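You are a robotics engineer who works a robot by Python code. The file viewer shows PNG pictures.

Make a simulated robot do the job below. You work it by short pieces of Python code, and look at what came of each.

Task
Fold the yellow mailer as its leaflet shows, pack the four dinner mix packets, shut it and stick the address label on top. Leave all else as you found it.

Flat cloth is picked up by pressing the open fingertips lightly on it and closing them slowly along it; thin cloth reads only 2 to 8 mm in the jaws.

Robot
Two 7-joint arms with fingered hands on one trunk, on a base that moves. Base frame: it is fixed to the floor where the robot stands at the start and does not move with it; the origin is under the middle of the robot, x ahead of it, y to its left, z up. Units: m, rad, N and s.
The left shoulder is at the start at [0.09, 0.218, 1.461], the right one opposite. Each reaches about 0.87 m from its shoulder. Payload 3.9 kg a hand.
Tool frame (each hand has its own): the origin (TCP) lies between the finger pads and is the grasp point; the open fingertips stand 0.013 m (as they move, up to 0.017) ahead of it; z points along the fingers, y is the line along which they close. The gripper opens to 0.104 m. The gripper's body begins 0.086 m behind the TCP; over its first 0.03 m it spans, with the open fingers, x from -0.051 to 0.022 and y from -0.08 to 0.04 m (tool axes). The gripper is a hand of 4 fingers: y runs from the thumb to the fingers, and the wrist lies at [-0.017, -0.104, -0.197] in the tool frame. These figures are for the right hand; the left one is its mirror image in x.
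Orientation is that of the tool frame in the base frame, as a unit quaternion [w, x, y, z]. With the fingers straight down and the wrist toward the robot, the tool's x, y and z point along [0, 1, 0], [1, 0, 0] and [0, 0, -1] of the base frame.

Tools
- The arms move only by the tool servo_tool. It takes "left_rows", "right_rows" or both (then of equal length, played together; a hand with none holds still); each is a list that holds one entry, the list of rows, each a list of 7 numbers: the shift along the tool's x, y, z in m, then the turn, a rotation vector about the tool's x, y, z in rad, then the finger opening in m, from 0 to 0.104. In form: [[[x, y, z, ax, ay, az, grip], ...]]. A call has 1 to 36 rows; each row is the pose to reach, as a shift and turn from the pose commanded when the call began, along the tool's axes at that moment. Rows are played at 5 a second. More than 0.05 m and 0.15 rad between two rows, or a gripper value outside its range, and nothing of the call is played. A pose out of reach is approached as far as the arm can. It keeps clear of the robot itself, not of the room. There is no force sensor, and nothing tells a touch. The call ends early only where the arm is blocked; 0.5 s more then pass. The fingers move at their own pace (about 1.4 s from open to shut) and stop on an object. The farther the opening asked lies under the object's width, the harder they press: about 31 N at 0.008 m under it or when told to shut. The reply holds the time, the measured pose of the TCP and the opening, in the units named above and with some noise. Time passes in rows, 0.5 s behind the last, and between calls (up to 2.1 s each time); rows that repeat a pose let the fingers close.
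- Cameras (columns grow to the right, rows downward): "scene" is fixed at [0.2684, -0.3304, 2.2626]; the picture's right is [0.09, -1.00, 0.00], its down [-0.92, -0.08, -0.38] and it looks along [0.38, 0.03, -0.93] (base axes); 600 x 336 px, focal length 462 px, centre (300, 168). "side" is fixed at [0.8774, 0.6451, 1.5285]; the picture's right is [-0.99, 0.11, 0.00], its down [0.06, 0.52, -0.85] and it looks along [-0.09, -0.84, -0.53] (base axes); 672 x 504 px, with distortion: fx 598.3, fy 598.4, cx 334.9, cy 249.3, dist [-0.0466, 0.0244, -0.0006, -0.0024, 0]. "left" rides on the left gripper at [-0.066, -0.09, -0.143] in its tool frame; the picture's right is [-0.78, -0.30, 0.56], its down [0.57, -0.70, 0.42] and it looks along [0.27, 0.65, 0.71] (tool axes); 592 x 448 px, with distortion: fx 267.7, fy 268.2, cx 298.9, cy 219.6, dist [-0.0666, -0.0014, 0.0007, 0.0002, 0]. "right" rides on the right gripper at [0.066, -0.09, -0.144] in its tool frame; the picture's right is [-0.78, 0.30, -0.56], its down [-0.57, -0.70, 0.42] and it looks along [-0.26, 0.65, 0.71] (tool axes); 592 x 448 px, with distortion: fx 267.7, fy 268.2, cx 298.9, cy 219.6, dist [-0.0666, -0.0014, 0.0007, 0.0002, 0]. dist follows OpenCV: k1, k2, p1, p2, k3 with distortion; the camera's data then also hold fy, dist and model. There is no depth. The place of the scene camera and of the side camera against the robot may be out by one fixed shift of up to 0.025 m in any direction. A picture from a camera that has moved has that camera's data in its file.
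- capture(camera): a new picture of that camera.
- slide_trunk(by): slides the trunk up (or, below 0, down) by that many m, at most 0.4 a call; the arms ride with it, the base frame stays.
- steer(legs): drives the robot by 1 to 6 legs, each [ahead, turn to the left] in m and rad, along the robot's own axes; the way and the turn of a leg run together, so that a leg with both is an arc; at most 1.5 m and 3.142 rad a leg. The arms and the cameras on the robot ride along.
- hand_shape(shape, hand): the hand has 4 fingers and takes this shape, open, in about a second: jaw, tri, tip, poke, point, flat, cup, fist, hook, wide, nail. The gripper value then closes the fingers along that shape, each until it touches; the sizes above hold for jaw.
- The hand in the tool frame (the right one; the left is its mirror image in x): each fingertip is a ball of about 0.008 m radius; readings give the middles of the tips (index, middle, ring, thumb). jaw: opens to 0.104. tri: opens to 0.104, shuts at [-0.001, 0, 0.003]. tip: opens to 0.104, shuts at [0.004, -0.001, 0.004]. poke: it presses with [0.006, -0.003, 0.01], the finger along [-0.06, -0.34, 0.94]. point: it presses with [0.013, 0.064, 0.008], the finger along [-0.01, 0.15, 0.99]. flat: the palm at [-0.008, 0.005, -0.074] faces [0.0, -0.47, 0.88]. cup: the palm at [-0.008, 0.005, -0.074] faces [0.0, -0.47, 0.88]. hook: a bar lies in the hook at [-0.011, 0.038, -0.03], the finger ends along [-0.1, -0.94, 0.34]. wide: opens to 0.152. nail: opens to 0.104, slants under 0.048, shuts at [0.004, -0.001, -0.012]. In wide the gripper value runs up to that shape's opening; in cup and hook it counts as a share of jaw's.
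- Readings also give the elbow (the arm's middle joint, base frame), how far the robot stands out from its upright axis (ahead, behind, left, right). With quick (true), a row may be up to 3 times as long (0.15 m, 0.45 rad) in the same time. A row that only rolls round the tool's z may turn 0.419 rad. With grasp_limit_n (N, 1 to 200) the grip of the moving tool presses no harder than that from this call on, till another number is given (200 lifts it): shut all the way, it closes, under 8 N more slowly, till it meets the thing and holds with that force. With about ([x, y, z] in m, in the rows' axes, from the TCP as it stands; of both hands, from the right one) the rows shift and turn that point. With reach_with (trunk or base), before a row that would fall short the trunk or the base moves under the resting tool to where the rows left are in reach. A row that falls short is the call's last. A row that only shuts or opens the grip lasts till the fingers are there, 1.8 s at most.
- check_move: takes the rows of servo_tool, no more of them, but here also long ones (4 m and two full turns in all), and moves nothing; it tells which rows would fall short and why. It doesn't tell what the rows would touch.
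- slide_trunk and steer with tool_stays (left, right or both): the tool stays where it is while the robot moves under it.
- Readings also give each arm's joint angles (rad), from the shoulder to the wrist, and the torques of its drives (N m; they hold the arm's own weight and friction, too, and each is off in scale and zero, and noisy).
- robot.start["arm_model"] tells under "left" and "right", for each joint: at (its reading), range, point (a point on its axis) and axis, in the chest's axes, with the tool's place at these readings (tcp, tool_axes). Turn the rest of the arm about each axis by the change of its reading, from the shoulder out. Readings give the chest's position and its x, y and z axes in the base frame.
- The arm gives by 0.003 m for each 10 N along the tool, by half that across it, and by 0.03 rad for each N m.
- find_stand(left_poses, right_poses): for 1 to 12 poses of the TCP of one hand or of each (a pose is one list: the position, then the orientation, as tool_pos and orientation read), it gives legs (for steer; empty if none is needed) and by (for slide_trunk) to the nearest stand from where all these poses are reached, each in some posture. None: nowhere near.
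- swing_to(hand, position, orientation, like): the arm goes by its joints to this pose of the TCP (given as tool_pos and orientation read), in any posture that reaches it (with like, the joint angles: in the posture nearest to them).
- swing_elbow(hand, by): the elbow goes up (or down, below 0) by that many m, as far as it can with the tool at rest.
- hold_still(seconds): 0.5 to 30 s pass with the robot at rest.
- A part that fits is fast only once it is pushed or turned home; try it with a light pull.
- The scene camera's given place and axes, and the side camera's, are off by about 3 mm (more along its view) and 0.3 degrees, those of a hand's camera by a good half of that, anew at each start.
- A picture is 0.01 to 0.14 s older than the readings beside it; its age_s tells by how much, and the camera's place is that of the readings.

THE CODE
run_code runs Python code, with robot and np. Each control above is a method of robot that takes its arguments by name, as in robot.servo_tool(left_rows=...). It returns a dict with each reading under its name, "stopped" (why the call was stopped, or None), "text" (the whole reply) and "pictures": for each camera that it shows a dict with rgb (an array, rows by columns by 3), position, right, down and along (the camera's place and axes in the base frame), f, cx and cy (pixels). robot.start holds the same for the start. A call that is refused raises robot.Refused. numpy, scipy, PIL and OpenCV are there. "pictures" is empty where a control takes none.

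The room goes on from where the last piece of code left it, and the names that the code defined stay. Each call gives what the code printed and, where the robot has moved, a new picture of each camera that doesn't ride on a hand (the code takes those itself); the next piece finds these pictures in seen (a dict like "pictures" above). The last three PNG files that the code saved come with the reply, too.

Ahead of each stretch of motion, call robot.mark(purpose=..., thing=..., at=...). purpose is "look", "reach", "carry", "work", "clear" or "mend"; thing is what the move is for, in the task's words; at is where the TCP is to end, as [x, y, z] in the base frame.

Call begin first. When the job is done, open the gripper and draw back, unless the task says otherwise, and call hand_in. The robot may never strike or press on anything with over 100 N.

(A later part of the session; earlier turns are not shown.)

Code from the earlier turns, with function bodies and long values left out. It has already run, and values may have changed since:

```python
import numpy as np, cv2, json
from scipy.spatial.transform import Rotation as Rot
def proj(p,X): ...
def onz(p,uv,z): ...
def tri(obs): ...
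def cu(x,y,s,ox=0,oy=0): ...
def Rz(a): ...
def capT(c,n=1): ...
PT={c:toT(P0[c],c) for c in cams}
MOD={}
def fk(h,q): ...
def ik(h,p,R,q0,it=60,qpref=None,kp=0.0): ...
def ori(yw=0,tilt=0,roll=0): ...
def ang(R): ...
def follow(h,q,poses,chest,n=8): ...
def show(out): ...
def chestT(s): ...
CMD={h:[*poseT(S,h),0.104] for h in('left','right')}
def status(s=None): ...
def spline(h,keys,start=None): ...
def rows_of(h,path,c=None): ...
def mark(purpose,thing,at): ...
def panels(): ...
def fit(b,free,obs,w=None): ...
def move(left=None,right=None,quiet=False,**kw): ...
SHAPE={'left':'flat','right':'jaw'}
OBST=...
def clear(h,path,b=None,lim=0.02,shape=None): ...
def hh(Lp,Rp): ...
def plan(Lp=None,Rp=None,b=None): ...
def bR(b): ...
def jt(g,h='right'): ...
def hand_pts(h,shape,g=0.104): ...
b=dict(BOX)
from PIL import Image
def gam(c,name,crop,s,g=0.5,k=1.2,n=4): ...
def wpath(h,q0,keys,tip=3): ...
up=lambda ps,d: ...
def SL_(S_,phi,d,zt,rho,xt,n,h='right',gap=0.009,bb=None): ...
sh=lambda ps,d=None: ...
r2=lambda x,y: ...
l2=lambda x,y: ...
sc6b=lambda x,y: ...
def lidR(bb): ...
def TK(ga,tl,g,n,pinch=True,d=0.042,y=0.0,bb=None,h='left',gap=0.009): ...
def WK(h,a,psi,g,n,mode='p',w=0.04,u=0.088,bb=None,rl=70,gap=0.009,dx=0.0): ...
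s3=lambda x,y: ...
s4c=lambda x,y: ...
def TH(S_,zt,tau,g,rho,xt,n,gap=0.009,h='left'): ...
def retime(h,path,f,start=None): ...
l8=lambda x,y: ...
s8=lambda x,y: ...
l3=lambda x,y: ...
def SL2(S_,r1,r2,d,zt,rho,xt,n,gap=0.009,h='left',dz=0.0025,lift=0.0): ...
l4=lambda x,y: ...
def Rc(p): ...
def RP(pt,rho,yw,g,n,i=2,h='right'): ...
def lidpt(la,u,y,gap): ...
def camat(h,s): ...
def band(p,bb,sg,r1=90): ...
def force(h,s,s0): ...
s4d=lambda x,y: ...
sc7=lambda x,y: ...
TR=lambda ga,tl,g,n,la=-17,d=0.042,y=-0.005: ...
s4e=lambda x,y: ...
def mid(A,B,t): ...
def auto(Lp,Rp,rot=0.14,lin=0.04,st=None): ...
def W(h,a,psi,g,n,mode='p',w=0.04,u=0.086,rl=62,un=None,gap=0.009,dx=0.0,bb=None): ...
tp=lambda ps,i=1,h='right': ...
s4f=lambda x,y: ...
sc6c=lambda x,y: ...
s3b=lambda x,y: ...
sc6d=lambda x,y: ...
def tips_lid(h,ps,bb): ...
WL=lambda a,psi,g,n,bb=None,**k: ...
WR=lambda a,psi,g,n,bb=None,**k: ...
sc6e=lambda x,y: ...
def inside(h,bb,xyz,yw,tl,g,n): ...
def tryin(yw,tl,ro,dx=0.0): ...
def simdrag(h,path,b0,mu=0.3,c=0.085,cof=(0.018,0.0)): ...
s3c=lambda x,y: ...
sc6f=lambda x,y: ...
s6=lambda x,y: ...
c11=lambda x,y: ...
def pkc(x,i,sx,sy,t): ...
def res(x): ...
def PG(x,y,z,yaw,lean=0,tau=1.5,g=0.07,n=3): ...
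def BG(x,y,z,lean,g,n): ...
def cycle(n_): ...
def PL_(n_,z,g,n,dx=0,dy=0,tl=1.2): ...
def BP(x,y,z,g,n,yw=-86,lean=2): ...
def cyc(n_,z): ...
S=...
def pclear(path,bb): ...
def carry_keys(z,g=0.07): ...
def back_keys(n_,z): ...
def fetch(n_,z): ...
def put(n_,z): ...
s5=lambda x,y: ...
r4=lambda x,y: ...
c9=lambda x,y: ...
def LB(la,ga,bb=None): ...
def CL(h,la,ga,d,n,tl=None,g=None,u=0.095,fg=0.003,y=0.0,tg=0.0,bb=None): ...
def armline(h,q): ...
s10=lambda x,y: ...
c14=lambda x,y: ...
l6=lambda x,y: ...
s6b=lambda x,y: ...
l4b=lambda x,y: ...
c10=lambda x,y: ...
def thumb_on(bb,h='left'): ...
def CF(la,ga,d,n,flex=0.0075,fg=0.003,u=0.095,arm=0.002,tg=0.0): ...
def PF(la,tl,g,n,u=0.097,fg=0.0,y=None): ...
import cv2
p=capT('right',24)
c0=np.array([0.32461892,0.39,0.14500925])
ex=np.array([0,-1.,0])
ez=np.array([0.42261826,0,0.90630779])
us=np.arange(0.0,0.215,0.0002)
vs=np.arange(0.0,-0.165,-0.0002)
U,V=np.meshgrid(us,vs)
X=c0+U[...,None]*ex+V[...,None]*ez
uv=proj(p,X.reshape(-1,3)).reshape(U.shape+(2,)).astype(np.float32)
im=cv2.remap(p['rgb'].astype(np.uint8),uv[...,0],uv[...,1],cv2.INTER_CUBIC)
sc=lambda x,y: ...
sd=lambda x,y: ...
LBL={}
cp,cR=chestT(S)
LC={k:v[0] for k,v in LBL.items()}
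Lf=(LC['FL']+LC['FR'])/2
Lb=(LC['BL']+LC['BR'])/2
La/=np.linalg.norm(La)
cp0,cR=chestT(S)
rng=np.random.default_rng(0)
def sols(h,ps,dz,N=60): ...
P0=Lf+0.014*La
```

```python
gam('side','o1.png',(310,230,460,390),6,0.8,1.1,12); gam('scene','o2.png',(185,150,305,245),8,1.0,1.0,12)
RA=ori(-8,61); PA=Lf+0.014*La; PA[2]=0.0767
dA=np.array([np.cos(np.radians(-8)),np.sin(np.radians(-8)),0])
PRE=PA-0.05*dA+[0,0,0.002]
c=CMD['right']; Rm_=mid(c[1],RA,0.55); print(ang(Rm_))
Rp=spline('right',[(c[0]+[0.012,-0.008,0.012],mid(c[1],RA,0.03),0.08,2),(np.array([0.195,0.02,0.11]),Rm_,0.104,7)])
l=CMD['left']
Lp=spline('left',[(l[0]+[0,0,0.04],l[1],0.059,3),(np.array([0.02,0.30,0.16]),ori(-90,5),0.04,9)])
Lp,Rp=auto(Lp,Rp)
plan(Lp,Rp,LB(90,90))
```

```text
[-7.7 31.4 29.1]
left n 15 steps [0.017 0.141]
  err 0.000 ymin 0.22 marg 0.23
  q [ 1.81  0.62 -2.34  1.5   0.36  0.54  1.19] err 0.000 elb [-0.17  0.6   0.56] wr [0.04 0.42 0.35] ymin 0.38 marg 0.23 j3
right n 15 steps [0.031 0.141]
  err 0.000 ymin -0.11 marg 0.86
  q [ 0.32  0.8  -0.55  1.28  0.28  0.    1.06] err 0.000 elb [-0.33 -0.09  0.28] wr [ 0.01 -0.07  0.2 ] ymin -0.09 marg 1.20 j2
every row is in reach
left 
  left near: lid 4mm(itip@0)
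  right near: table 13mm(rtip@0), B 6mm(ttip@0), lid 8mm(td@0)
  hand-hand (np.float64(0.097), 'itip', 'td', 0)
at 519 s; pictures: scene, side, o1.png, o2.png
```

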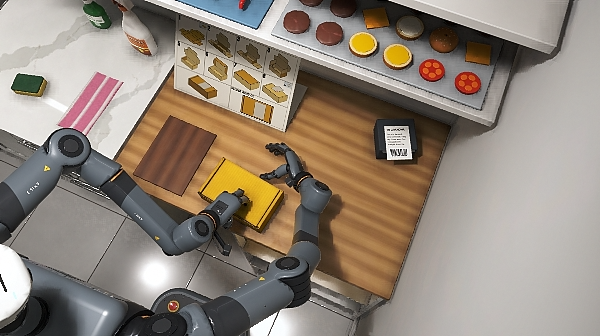

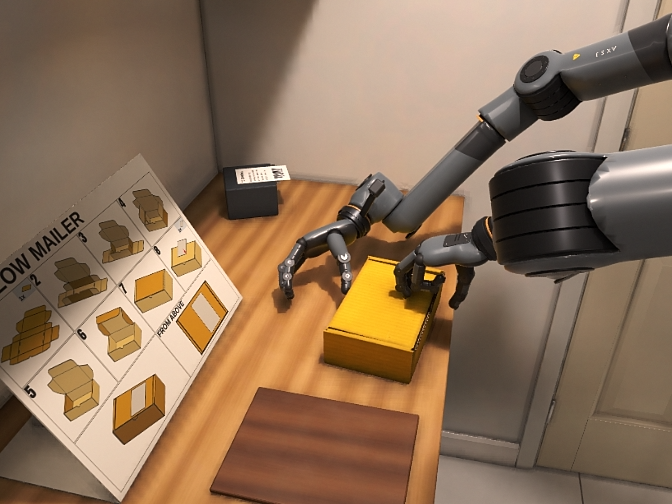

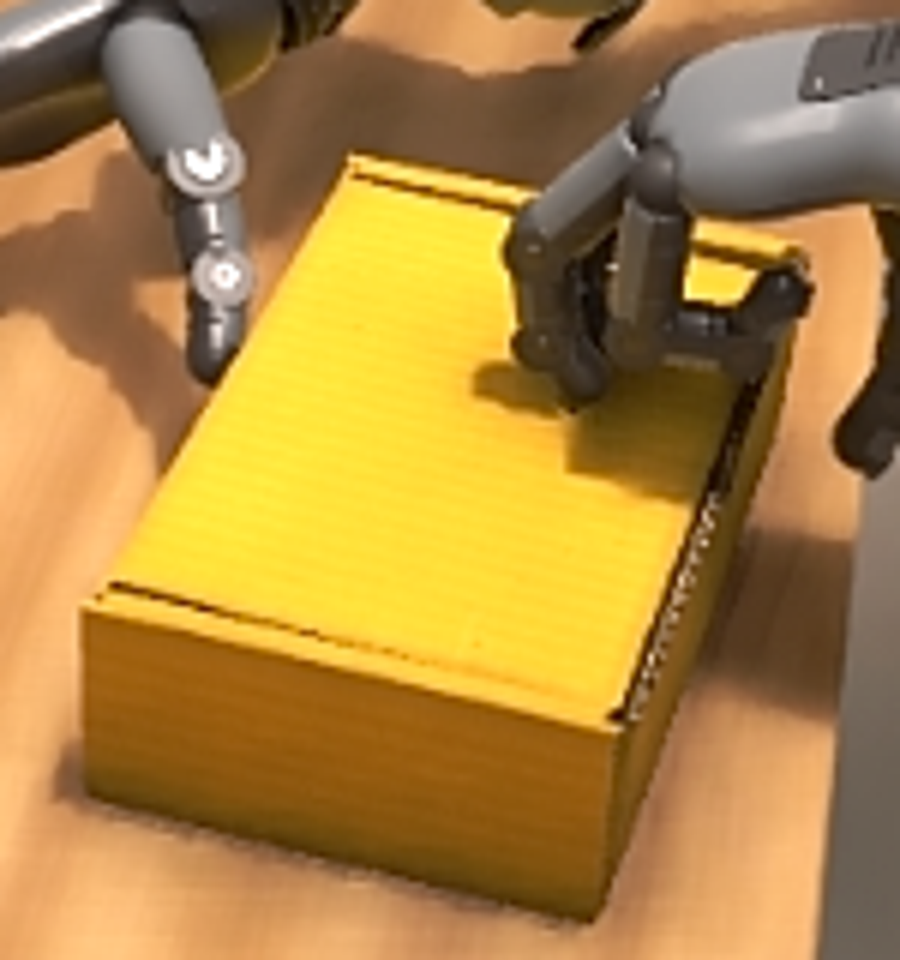

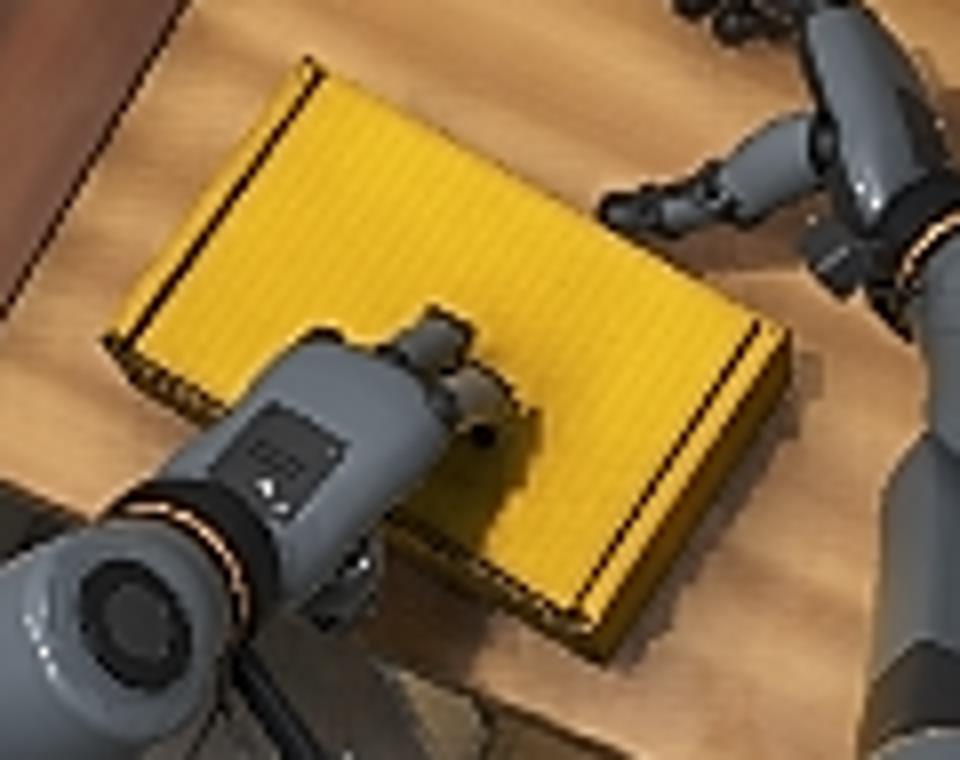

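```python
s6c=lambda x,y: cu(x,y,6,310,230); c8=lambda x,y: cu(x,y,8,185,150)
b.update(lid=90+90-b['B']+1.5,tuck=90,wL=90,wR=90)
print(panels()['SL'],panels()['SR'])
obs=[('side','SL',(0.0675,0.171),s6c(80,608)),('side','SL',(-0.0675,0.171),s6c(616,733)),('side','SL',(-0.0675,0.108),s6c(597,920)),('side','SL',(0.0675,0.108),s6c(87,790)),
('side','SR',(0.0675,-0.171),s6c(350,155)),('scene','SL',(0.0675,0.171),c8(306,58)),('scene','SR',(0.0675,-0.171),c8(788,333)),('scene','SR',(-0.0675,-0.171),c8(604,628)),('scene','SL',(-0.0675,0.171),c8(104,340))]
fit(b,['x','y','yaw'],obs)
def fol(h,q,poses,dz):
    return follow(h,np.array(q,float),[p[:2] for p in poses],(cp0+np.array([0,0,dz]),cR),6)
for yw,tl in[(-40,15),(-55,15),(-55,5),(-70,15)]:
    R=ori(yw,tl); print(yw,tl)
    o=fol('left',S['left_joint angles'],[(np.array([0.0,0.29,0.14]),R)],0); show(o)
    q=o[-1]['q']
    for dz in(-0.05,-0.1,-0.15): q=fol('left',q,[(np.array([0.0,0.29,0.14]),R)],dz)[-1]['q']
    show(fol('left',q,[(np.array([0.0,0.29,0.14]),R),(np.array([0.05,0.18,0.085]),R)],-0.15))
```

```text
('base', (0, 0.108, 0), (1, 0, 0), [(-0.0675, 0.108), (-0.0675, 0.171), (0.0675, 0.171), (0.0675, 0.108)]) ('base', (0, -0.108, 0), (-1, 0, 0), [(-0.0675, -0.108), (-0.0675, -0.171), (0.0675, -0.171), (0.0675, -0.108)])
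{'x': -0.0031, 'y': 0.221, 'yaw': -7.4} res [1.3 1.  0.2 0.1 0.3 0.7 0.9 2.3 0.6]
-40 15
  q [ 1.48  0.84 -2.02  1.92 -0.11 -0.53  1.92] err 0.000 elb [-0.19  0.68  0.49] wr [-0.11  0.4   0.3 ] ymin 0.25 marg 0.55 j3
  q [ 1.97  1.   -2.12  2.16  0.31 -0.45  1.82] err 0.000 elb [-0.23  0.68  0.47] wr [-0.11  0.4   0.3 ] ymin 0.37 marg 0.35 j4
  q [ 1.84  0.55 -2.03  1.74  0.38 -0.46  1.86] err 0.000 elb [-0.17  0.57  0.42] wr [-0.06  0.29  0.25] ymin 0.26 marg 0.54 j3
-55 15
  q [ 1.42  0.88 -1.95  1.8  -0.26 -0.19  1.84] err 0.000 elb [-0.2   0.69  0.48] wr [-0.07  0.42  0.3 ] ymin 0.26 marg 0.61 j3
  q [ 1.97  1.01 -2.17  2.01 -0.01 -0.08  1.94] err 0.000 elb [-0.23  0.69  0.47] wr [-0.07  0.42  0.3 ] ymin 0.39 marg 0.40 j3
  q [ 1.83  0.57 -2.07  1.6   0.09 -0.11  1.96] err 0.000 elb [-0.17  0.58  0.41] wr [-0.02  0.31  0.25] ymin 0.28 marg 0.49 j3
-55 5
  q [ 1.66  0.78 -2.13  1.84  0.29 -0.21  1.54] err 0.000 elb [-0.18  0.65  0.53] wr [-0.06  0.4   0.33] ymin 0.25 marg 0.44 j3
  q [ 2.24  0.82 -2.38  2.01  0.56  0.01  1.62] err 0.000 elb [-0.24  0.62  0.53] wr [-0.06  0.4   0.33] ymin 0.37 marg 0.19 j3
  q [ 2.08  0.4  -2.29  1.59  0.69  0.02  1.68] err 0.000 elb [-0.19  0.51  0.47] wr [-0.01  0.29  0.27] ymin 0.26 marg 0.28 j3
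-70 15
  q [ 1.34  0.87 -1.83  1.65 -0.34  0.15  1.71] err 0.000 elb [-0.21  0.7   0.46] wr [-0.04  0.44  0.3 ] ymin 0.26 marg 0.73 j3
  q [ 1.78  1.03 -1.97  1.82 -0.29  0.26  1.96] err 0.000 elb [-0.22  0.7   0.43] wr [-0.04  0.44  0.3 ] ymin 0.40 marg 0.59 j3
  q [ 1.68  0.59 -1.93  1.41 -0.19  0.23  1.95] err 0.000 elb [-0.17  0.6   0.38] wr [0.01 0.33 0.25] ymin 0.29 marg 0.64 j3
at 519 s; pictures: none, as the robot has not moved
```

```python
def lab_M(off): 
    a=np.radians(off); ax=np.array([np.sin(a),0,np.cos(a)]); n=np.array([0,1.,0]); return np.c_[ax,np.cross(n,ax),n]
LM=lab_M(32.4); LF0=-0.014*LM[:,0]+[0,0,0.001]
def lab_pose(pitch,dz=0.0,dx=0.0,dy=0.0,LM=None,LF=None,Ll=0.114):
    LM=globals()['LM'] if LM is None else LM; LF=LF0 if LF is None else LF
    Rl=bR(b)@Rot.from_euler('Y',pitch,degrees=True).as_matrix(); R=Rl@LM.T
    far=np.array([b['x'],b['y'],0])+bR(b)@np.array([0.057+dx,-0.02+dy,0.0665+dz])
    return far-R@(LF+Ll*LM[:,0]),R
PP=lab_pose(20); print(PP[0].round(4),ang(PP[1]))
q=np.array(S['right_joint angles'])
o=fol('right',q,Rp,0); q=o[-1]['q']; show(o[-1:])
for dz in(-0.05,-0.1,-0.15): o=fol('right',q,Rp[-1:],dz); q=o[-1]['q']
show(o)
route=[(np.array([0.225,-0.08,0.09]),mid(Rm_,RA,0.6)),(PRE,RA),(PA,RA),(PA+[-0.02,0.01,0.07],ori(-10,72)),(np.array([0.1,0.0,0.16]),ori(-20,72)),lab_pose(20,0.03),PP]
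show(fol('right',q,route,-0.15))
clear('right',[(p,R,0.0) for p,R in route[-2:]],b,0.03)
clear('right',[(PRE,RA,0.104),(PRE,RA,0.03)],b,0.03);clear('right',[(PA,RA,0.03),(PA,RA,0.0)],b,0.03)
for yw,tl in[(-40,15),(-40,5),(-55,8)]:
    R=ori(yw,tl); t_=np.array([b['x'],b['y'],0])+bR(b)@[0.043,-0.02,0.078]
    hh([(t_-R@jt(0.03,'left')[3],R,0.03)],[PP+(0.0,)])
```

```text
[-0.0431  0.2065  0.101 ] [ -7.4  70.  -32.4]
  q [ 0.32  0.8  -0.55  1.28  0.24  0.01  1.1 ] err 0.000 elb [-0.33 -0.09  0.28] wr [ 0.01 -0.07  0.2 ] ymin -0.09 marg 1.20 j2
  q [ 0.4   1.15 -0.58  1.63  0.39 -0.21  1.28] err 0.000 elb [-0.33 -0.15  0.21] wr [ 0.01 -0.07  0.2 ] ymin -0.15 marg 0.88 j4
  q [ 0.27  0.67 -0.13  1.34 -0.18 -0.09  1.03] err 0.000 elb [-0.34 -0.07  0.11] wr [ 0.01 -0.1   0.13] ymin -0.14 marg 1.07 j2
  q [ 0.44  0.4   0.28  0.97 -0.36  0.24  0.62] err 0.000 elb [-0.29 -0.    0.1 ] wr [ 0.02 -0.15  0.08] ymin -0.16 marg 0.80 j2
  q [ 0.71  0.45  0.29  0.55 -0.28  0.39  0.49] err 0.000 elb [-0.23  0.    0.15] wr [ 0.07 -0.16  0.08] ymin -0.17 marg 0.51 j4
  q [ 0.61  0.34  0.42  0.88 -0.31  0.37  0.41] err 0.000 elb [-0.25  0.02  0.12] wr [ 0.06 -0.14  0.11] ymin -0.17 marg 0.74 j2
  q [ 0.02 -0.32  0.19  1.99 -0.08 -0.02 -0.28] err 0.022 elb [-0.42  0.19  0.04] wr [-0.11  0.05  0.12] ymin -0.12 marg 0.08 j2
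  q [-0.44 -0.2  -0.76  2.17  0.96  0.95 -1.97] err 0.000 elb [-0.55  0.18  0.05] wr [-0.23  0.32  0.09] ymin 0.08 marg 0.20 j2
  q [-0.43 -0.17 -0.74  2.1   0.95  1.01 -1.89] err 0.000 elb [-0.55  0.17  0.05] wr [-0.23  0.32  0.06] ymin 0.11 marg 0.23 j2
  right near: F 4mm(tm@1), lid 8mm(tm@1), tuck 8mm(tm@1)
  right near: table 18mm(ttip@0)
  right near: table 29mm(wrist@0), printer 10mm(itip@1)
  hand-hand (np.float64(0.023), 'flange', 'ipip', 0)
  hand-hand (np.float64(0.031), 'tm', 'itip', 0)
  hand-hand (np.float64(0.036), 'tm', 'itip', 0)
at 519 s; pictures: none, as the robot has not moved
```

```python
for uv in[(451,123),(420,213),(390,300)]: print(onz(PT['scene'],uv,0).round(3))
LM=lab_M(26.4); LF0=-0.014*LM[:,0]+[0,0,0.001]; PP=lab_pose(20); print(PP[0].round(3),ang(PP[1]))
for dz in(0,-0.18): print(dz); sols('right',PP,dz,60)
RA=ori(-2,61); print('pick'); sols('right',(PA,RA),-0.18,40)
print(robot.check_move(right_rows=[rows_of('right',[Rp[-1],(np.array([0.05,0.05,0.17]),mid(Rm_,PP[1],0.5),0.05),lab_pose(20,0.03)+(0.05,),PP+(0.05,)])])['text'][:1200])
```

```text
[ 0.513 -0.298  0.   ]
[ 0.173 -0.302  0.   ]
[-0.109 -0.304  0.   ]
[-0.043  0.206  0.101] [ -7.4  70.  -26.4]
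0
   m 0.50 [-0.18  0.1  -0.65  1.35 -2.07 -1.35  1.94] elb [-0.48  0.09  0.18] wr [-0.24   0.305  0.066]
   m 0.21 [ 0.21  0.43 -1.18  1.74  1.62  1.79 -1.64] elb [-0.37  0.01  0.2 ] wr [-0.24   0.305  0.066]
   m 0.16 [ 0.28  0.42 -1.28  1.35 -1.37 -1.84  1.88] elb [-0.35  0.01  0.21] wr [-0.24   0.305  0.066]
-0.18
   m 0.46 [ 0.1   0.42 -0.94  1.92 -1.57 -1.55  1.36] elb [-0.4   0.01  0.02] wr [-0.24   0.305  0.066]
pick
   m 0.87 [ 0.86  1.05 -1.13  0.91  1.67  0.52 -0.12] elb [-0.24 -0.1   0.21] wr [ 0.071 -0.184  0.081]
   m 0.71 [ 0.64  0.72 -0.29  0.75  0.48  0.32  0.34] elb [-0.25 -0.06  0.14] wr [ 0.071 -0.184  0.081]
   m 0.64 [ 0.63  0.69  0.2   0.84  2.22 -0.32 -1.71] elb [-0.25 -0.06  0.14] wr [ 0.071 -0.184  0.081]
   m 0.52 [ 1.26  1.01 -2.05  0.86  2.17  0.8   0.06] elb [-0.2  -0.07  0.27] wr [ 0.071 -0.184  0.081]
right hand would fall short: row 3, 4 (row 3: the arm would meet the other arm; short by 0.165 m and 0.524 rad; another posture of the arm reaches the last pose; with reach_with the robot looks for a place from which the rows are in reach)
right fingertips at the last pose, as now bent (base frame): [[0.693, -0.109, 1.044], [0.676, -0.123, 1.048], [0.656, -0.134, 1.053], [0.654, -0.101, 0.956]]
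at 519 s; pictures: scene, side
```

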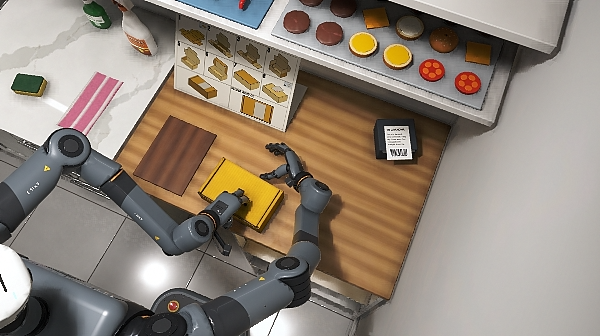

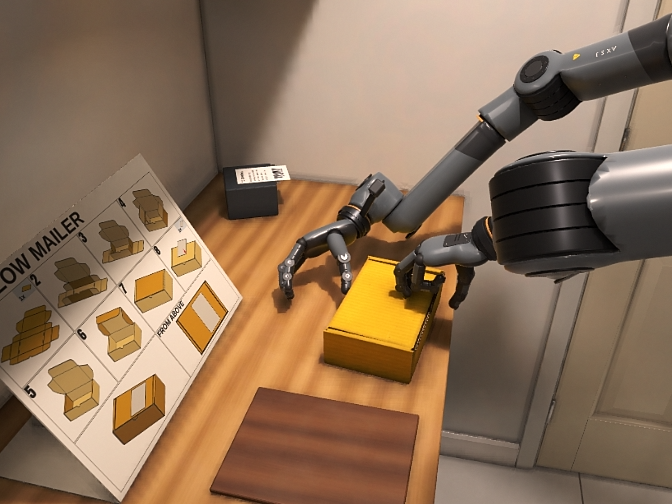

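```python
cp=cp0.copy(); q0=np.array(S['right_joint angles'])
dA=np.array([np.cos(np.radians(-2)),np.sin(np.radians(-2)),0]); PRE=PA-0.05*dA+[0,0,0.004]
W1,Q1=wpath('right',q0,[(np.array([0.19,0.06,0.075]),(1.0,0.75,1.05),0.08,8)],tip=3)
print(W1[-1][0].round(3),ang(W1[-1][1]),Q1[-1].round(2))
for key in [(np.array([0.21,0.06,0.11]),W1[-1][1]),(np.array([0.20,0.06,0.12]),ori(8,42,38)),(np.array([0.20,0.05,0.12]),ori(10,45,35))]:
    Rp=spline('right',[(c[0]+[0.012,-0.008,0.012],mid(c[1],key[1],0.05),0.08,2),key+(0.09,8)])
    o=fol('right',q0,Rp,0); q=o[-1]['q']; show(o[-1:])
    for dz in(-0.06,-0.12,-0.18): o=fol('right',q,Rp[-1:],dz); q=o[-1]['q']
    show(o)
    show(fol('right',q,[(np.array([0.23,-0.08,0.095]),mid(key[1],RA,0.6)),(PRE,RA),(PA,RA)],-0.18)); print()
```

```text
[0.227 0.067 0.105] [11.2 37.3 33.1] [ 0.94  0.81 -1.68  0.77  1.    0.75  1.05]
  q [ 0.73  0.86 -1.24  0.86  0.55  0.65  1.17] err 0.000 elb [-0.25 -0.07  0.33] wr [ 0.06 -0.09  0.17] ymin -0.09 marg 0.82 j4
  q [ 0.85  1.27 -1.18  1.37  0.5   0.39  1.39] err 0.000 elb [-0.28 -0.14  0.25] wr [ 0.06 -0.09  0.17] ymin -0.14 marg 1.14 j4
  q [ 0.37  1.01 -0.41  1.34  0.47  0.11  0.76] err 0.000 elb [-0.33 -0.13  0.15] wr [ 0.02 -0.15  0.13] ymin -0.15 marg 1.17 j4
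  q [ 0.38  0.69 -0.05  1.1   0.29  0.19  0.4 ] err 0.000 elb [-0.31 -0.07  0.1 ] wr [ 0.02 -0.18  0.08] ymin -0.18 marg 1.06 j4
  q [ 0.65  0.7  -0.24  0.72  0.35  0.34  0.41] err 0.000 elb [-0.25 -0.05  0.13] wr [ 0.07 -0.18  0.08] ymin -0.19 marg 0.68 j4

  q [ 0.67  0.86 -1.16  0.9   0.6   0.71  1.1 ] err 0.000 elb [-0.26 -0.08  0.32] wr [ 0.05 -0.1   0.16] ymin -0.10 marg 0.86 j4
  q [ 0.72  1.26 -1.03  1.43  0.58  0.41  1.27] err 0.000 elb [-0.29 -0.14  0.23] wr [ 0.05 -0.1   0.16] ymin -0.14 marg 1.08 j4
  q [ 0.36  1.   -0.4   1.34  0.56  0.15  0.67] err 0.000 elb [-0.33 -0.13  0.15] wr [ 0.02 -0.15  0.12] ymin -0.15 marg 1.17 j4
  q [ 0.38  0.71 -0.07  1.12  0.39  0.18  0.32] err 0.000 elb [-0.31 -0.07  0.1 ] wr [ 0.02 -0.18  0.08] ymin -0.18 marg 1.08 j4
  q [ 0.64  0.72 -0.28  0.74  0.46  0.33  0.35] err 0.000 elb [-0.25 -0.06  0.14] wr [ 0.07 -0.18  0.08] ymin -0.19 marg 0.71 j4

  q [ 0.66  0.85 -1.15  0.86  0.6   0.76  1.04] err 0.000 elb [-0.26 -0.07  0.32] wr [ 0.04 -0.11  0.15] ymin -0.11 marg 0.83 j4
  q [ 0.69  1.25 -0.99  1.41  0.59  0.44  1.2 ] err 0.000 elb [-0.3  -0.15  0.23] wr [ 0.04 -0.11  0.15] ymin -0.15 marg 1.10 j4
  q [ 0.36  0.99 -0.39  1.34  0.59  0.16  0.61] err 0.000 elb [-0.33 -0.13  0.14] wr [ 0.02 -0.15  0.12] ymin -0.15 marg 1.17 j4
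  q [ 0.38  0.72 -0.08  1.13  0.44  0.17  0.28] err 0.000 elb [-0.31 -0.08  0.1 ] wr [ 0.02 -0.18  0.08] ymin -0.18 marg 1.09 j4
  q [ 0.64  0.73 -0.3   0.75  0.51  0.32  0.33] err 0.000 elb [-0.25 -0.06  0.14] wr [ 0.07 -0.18  0.08] ymin -0.19 marg 0.72 j4
at 519 s; pictures: none, as the robot has not moved
```

```python
key=(np.array([0.215,0.06,0.11]),ori(11,37,33))
Rp=spline('right',[(c[0]+[0.012,-0.008,0.012],mid(c[1],key[1],0.05),0.08,2),key+(0.10,8)])
Lp=spline('left',[(l[0]+[0.002,0,0.04],mid(l[1],ori(-45,12),0.1),0.059,3),(np.array([0.01,0.30,0.15]),ori(-45,12),0.035,7)])
Lp,Rp=auto(Lp,Rp)
plan(Lp,Rp,b)
```

```text
left n 10 steps [0.027 0.125]
  err 0.000 ymin 0.23 marg 0.53
  q [ 1.5   0.88 -1.99  1.9   0.06 -0.39  1.7 ] err 0.000 elb [-0.2   0.69  0.5 ] wr [-0.08  0.41  0.32] ymin 0.38 marg 0.58 j3
right n 10 steps [0.027 0.134]
  err 0.000 ymin -0.09 marg 0.79
  q [ 0.75  0.84 -1.25  0.82  0.56  0.65  1.18] err 0.000 elb [-0.25 -0.07  0.33] wr [ 0.06 -0.09  0.17] ymin -0.09 marg 0.79 j4
every row is in reach
left 
  left near: F 20mm(ttip@0), lid 7mm(itip@0)
  right near: table 13mm(rtip@0), B 12mm(ttip@0), lid 15mm(td@0)
  hand-hand (np.float64(0.097), 'itip', 'td', 0)
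at 519 s; pictures: scene, side
```

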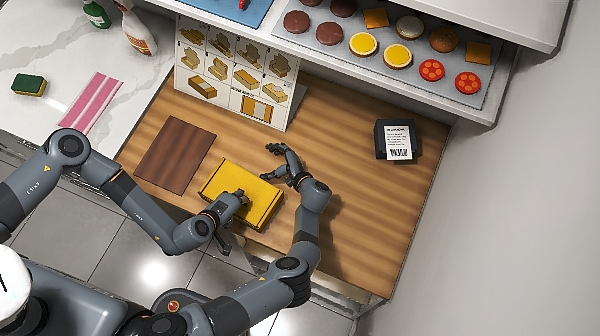

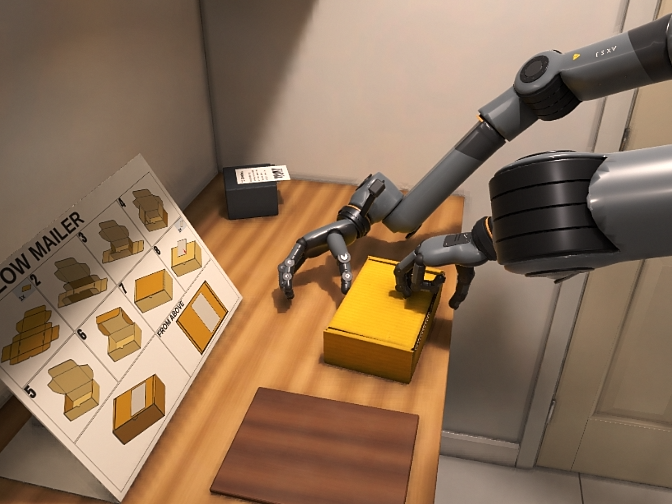

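```python
mark('reach','address label',Rp[-1][0])
move(Lp,Rp)
gam('side','o1.png',(310,230,460,390),6,0.8,1.1,12); gam('left','o2.png',(0,0,592,448),2,0.6,1.1,8)
```

```text
t 521.8 stopped None chest [-0.529  0.317  0.469]
left tri [0.0096 0.3002 0.1495] [-45.2  12.    0.1] w 0.0344 dev [-0.4  0.2 -0.5] [ 0.  -0.1 -0.2] elb [-0.2   0.69  0.5 ] q [1.492, 0.883, -1.988, 1.906, 0.047, -0.393, 1.707]
   tips [[0.0212, 0.2756, 0.1511], [0.0354, 0.2895, 0.1513], [0.019, 0.334, 0.2005], [-0.0083, 0.3175, 0.1411]]
right wide [0.2142 0.0594 0.1111] [11.3 36.6 32.6] w 0.0981 dev [-0.8 -0.6  1.1] [-0.4  0.3  0. ] elb [-0.25 -0.07  0.34] q [0.733, 0.857, -1.236, 0.848, 0.534, 0.635, 1.182]
   tips [[0.2547, 0.0797, 0.1464], [0.2664, 0.0627, 0.1382], [0.2772, 0.0417, 0.1302], [0.1696, 0.0512, 0.0752]]
at 522 s; pictures: scene, side, o1.png, o2.png
```

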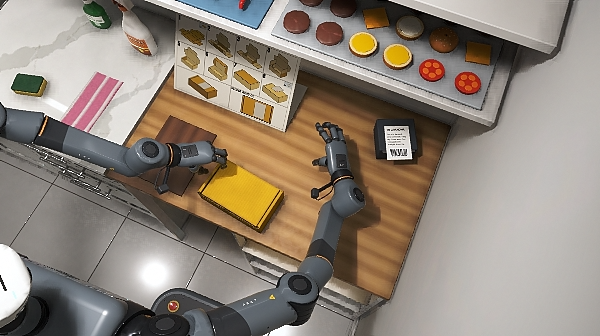

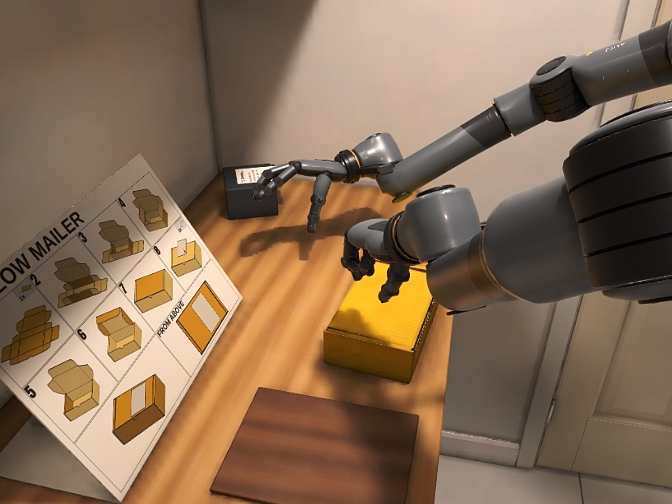

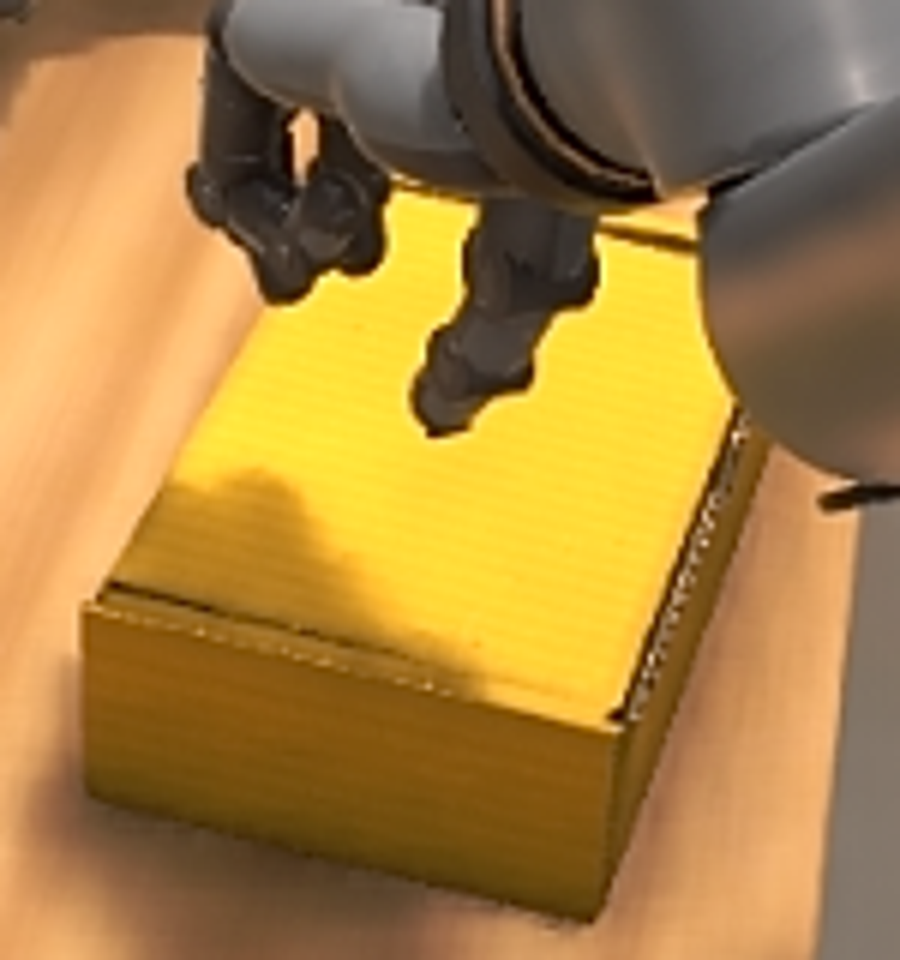

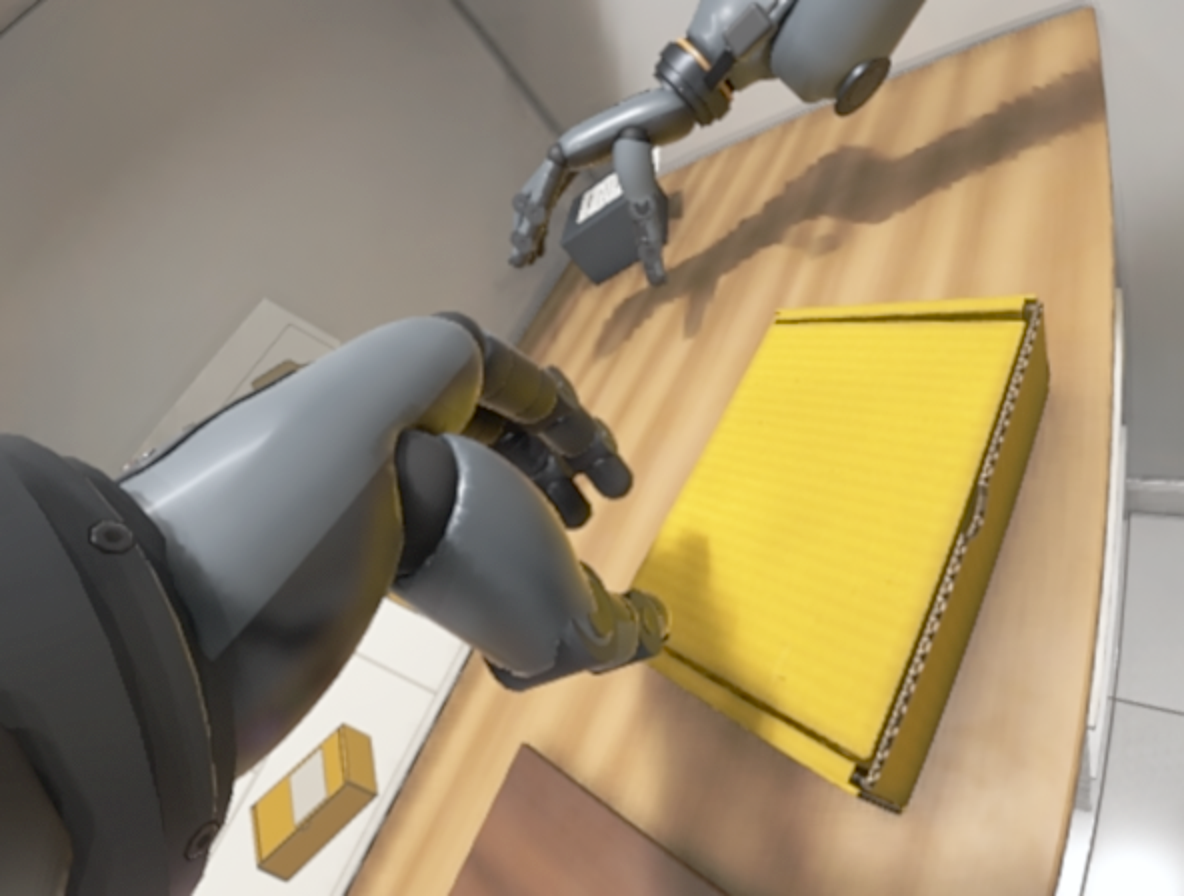

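```python
print(SHAPE)
mark('reach','address label',CMD['right'][0])
S=robot.hand_shape(shape='tri',hand='right'); SHAPE['right']='tri'; CMD['right']=[CMD['right'][0],CMD['right'][1],0.104]
S=robot.slide_trunk(by=-0.16,tool_stays='both')
status(); print(S['text'][-400:])
```

```text
{'left': 'wide', 'right': 'wide'}
t 525.9 stopped None chest [-0.528  0.318  0.309]
left tri [0.0099 0.3004 0.1499] [-45.   12.1   0.2] w 0.0344 dev [-0.1  0.4 -0.1] [ 0.1 -0.2  0. ] elb [-0.24  0.67  0.49] q [2.108, 1.004, -2.21, 2.124, 0.492, -0.262, 1.655]
   tips [[0.0217, 0.2759, 0.1515], [0.0358, 0.2898, 0.1518], [0.0191, 0.3343, 0.201], [-0.008, 0.3177, 0.1415]]
right tri [0.2146 0.0598 0.1107] [11.4 36.6 32.6] w 0.0933 dev [-0.4 -0.2  0.7] [-0.4  0.4  0.1] elb [-0.27 -0.13  0.26] q [0.841, 1.234, -1.185, 1.335, 0.483, 0.396, 1.388]
   tips [[0.2565, 0.0807, 0.1492], [0.2688, 0.0643, 0.1384], [0.2026, 0.0018, 0.1302], [0.1677, 0.0506, 0.0746]]
.185, 1.335, 0.483, 0.396, 1.388]
right_joint torques: [13.9, 13.09, 11.4, -0.14, 0.04, 0.84, -0.1]
right_elbow: [0.3413, -0.354, 1.1641]
trunk travel left (down, up): [-0.661, 0.279]
robot x, y, heading: [0.2453, 0.1557, -0.291]
stands out: [0.799, 0.242, 0.42, 0.528]
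chest position: [0.2456, 0.157, 1.2096]
chest axes: [[0.9581, -0.2865, -0.0003], [0.2865, 0.9581, 0.0001], [0.0003, -0.0002, 1.0]]
at 526 s; pictures: scene, side
```

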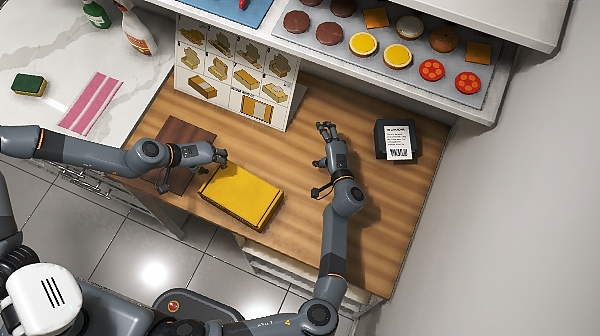

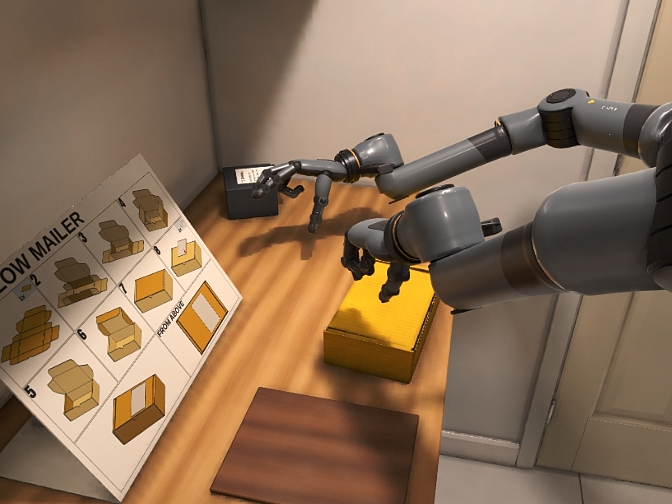

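```python
SHAPE['right']='wide'
cp,cR=chestT(S); cp0=cp.copy()
RA=ori(-2,61); PRE=PA-0.04*dA+[0,0,0.002]
c=CMD['right']
Rp=spline('right',[(np.array([0.225,-0.08,0.095]),mid(c[1],RA,0.65),0.055,5),(np.array([0.24,-0.165,0.081]),mid(c[1],RA,0.97),0.034,4),(PRE,RA,0.03,2)])
_,Rp=auto(None,Rp)
OBST['label']=(tuple((Lf+Lb)/2),(0.0577,0.039,0.0005),Rz(np.radians(24.45)))
plan(None,Rp,b)
print(robot.check_move(right_rows=[rows_of('right',Rp+[(PA,RA,0.03)])])['text'][:500])
```

```text
right n 11 steps [0.036 0.141]
  err 0.000 ymin -0.18 marg 0.95
  q [ 0.43  0.67 -0.09  0.98  0.3   0.26  0.38] err 0.000 elb [-0.29 -0.06  0.12] wr [ 0.03 -0.18  0.08] ymin -0.18 marg 0.95 j4
every row is in reach
right 
  right near: label 14mm(itip@10)
  hand-hand (np.float64(0.237), 'ipip', 'cam', 0)
every row is in reach
right fingertips at the last pose, as now bent (base frame): [[0.896, -0.576, 1.03], [0.889, -0.598, 1.031], [0.804, -0.586, 1.0], [0.835, -0.567, 0.927]]
at 529 s; pictures: scene, side
```

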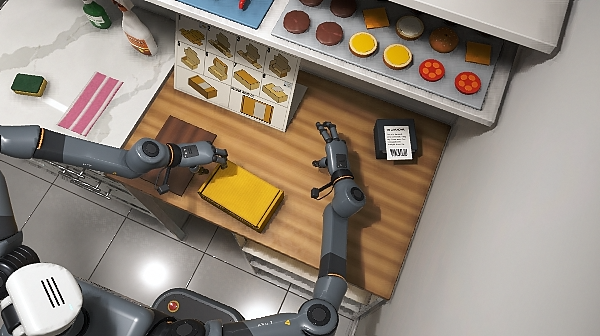

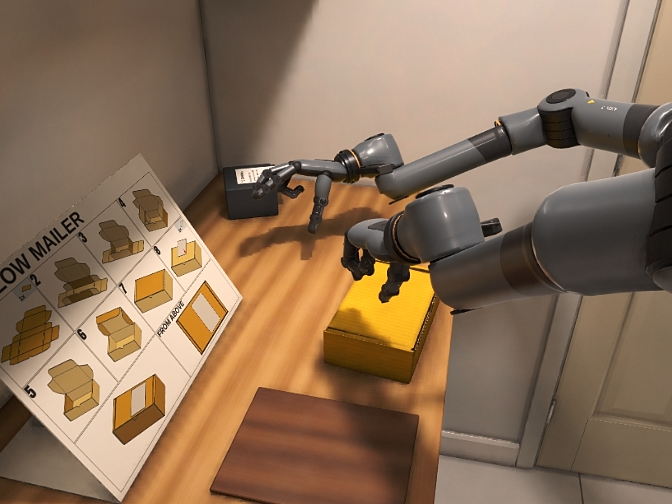

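```python
gam('side','o1.png',(330,90,530,230),5,0.6,1.3,12); gam('left','o2.png',(300,0,500,120),5,0.6,1.2,12)
q=np.array(S['right_joint angles']); r_=fk('right',q); P=r_[2]@cR.T+cp; A=r_[3]@cR.T
print(P.round(3)); print(A.round(2))
for t in(-0.1,-0.05,0,0.05,0.1): X=P[5]+t*A[5]; print(t,X.round(3),((proj(PT['side'],X)[0]-[330,90])*5).round(0),((proj(PT['left'],X)[0]-[300,0])*5).round(0))
```

```text
[[-0.452  0.167  0.309]
 [-0.434  0.1    0.315]
 [-0.393  0.025  0.303]
 [-0.272 -0.136  0.263]
 [-0.168 -0.134  0.219]
 [ 0.064 -0.093  0.177]
 [ 0.107 -0.06   0.167]]
[[ 0.04 -0.95  0.3 ]
 [-0.66 -0.25 -0.71]
 [ 0.48 -0.87 -0.14]
 [ 0.39  0.07  0.92]
 [ 0.88  0.28 -0.39]
 [ 0.48 -0.39  0.79]
 [ 0.78  0.6  -0.18]]
-0.1 [ 0.017 -0.054  0.098] [347. 553.] [668. 247.]
-0.05 [ 0.04  -0.074  0.137] [299. 434.] [542. 115.]
0 [ 0.064 -0.093  0.177] [251. 315.] [419. -11.]
0.05 [ 0.088 -0.112  0.216] [202. 196.] [ 298. -128.]
0.1 [ 0.112 -0.132  0.256] [154.  78.] [ 181. -238.]
at 539 s; pictures: o1.png, o2.png
```

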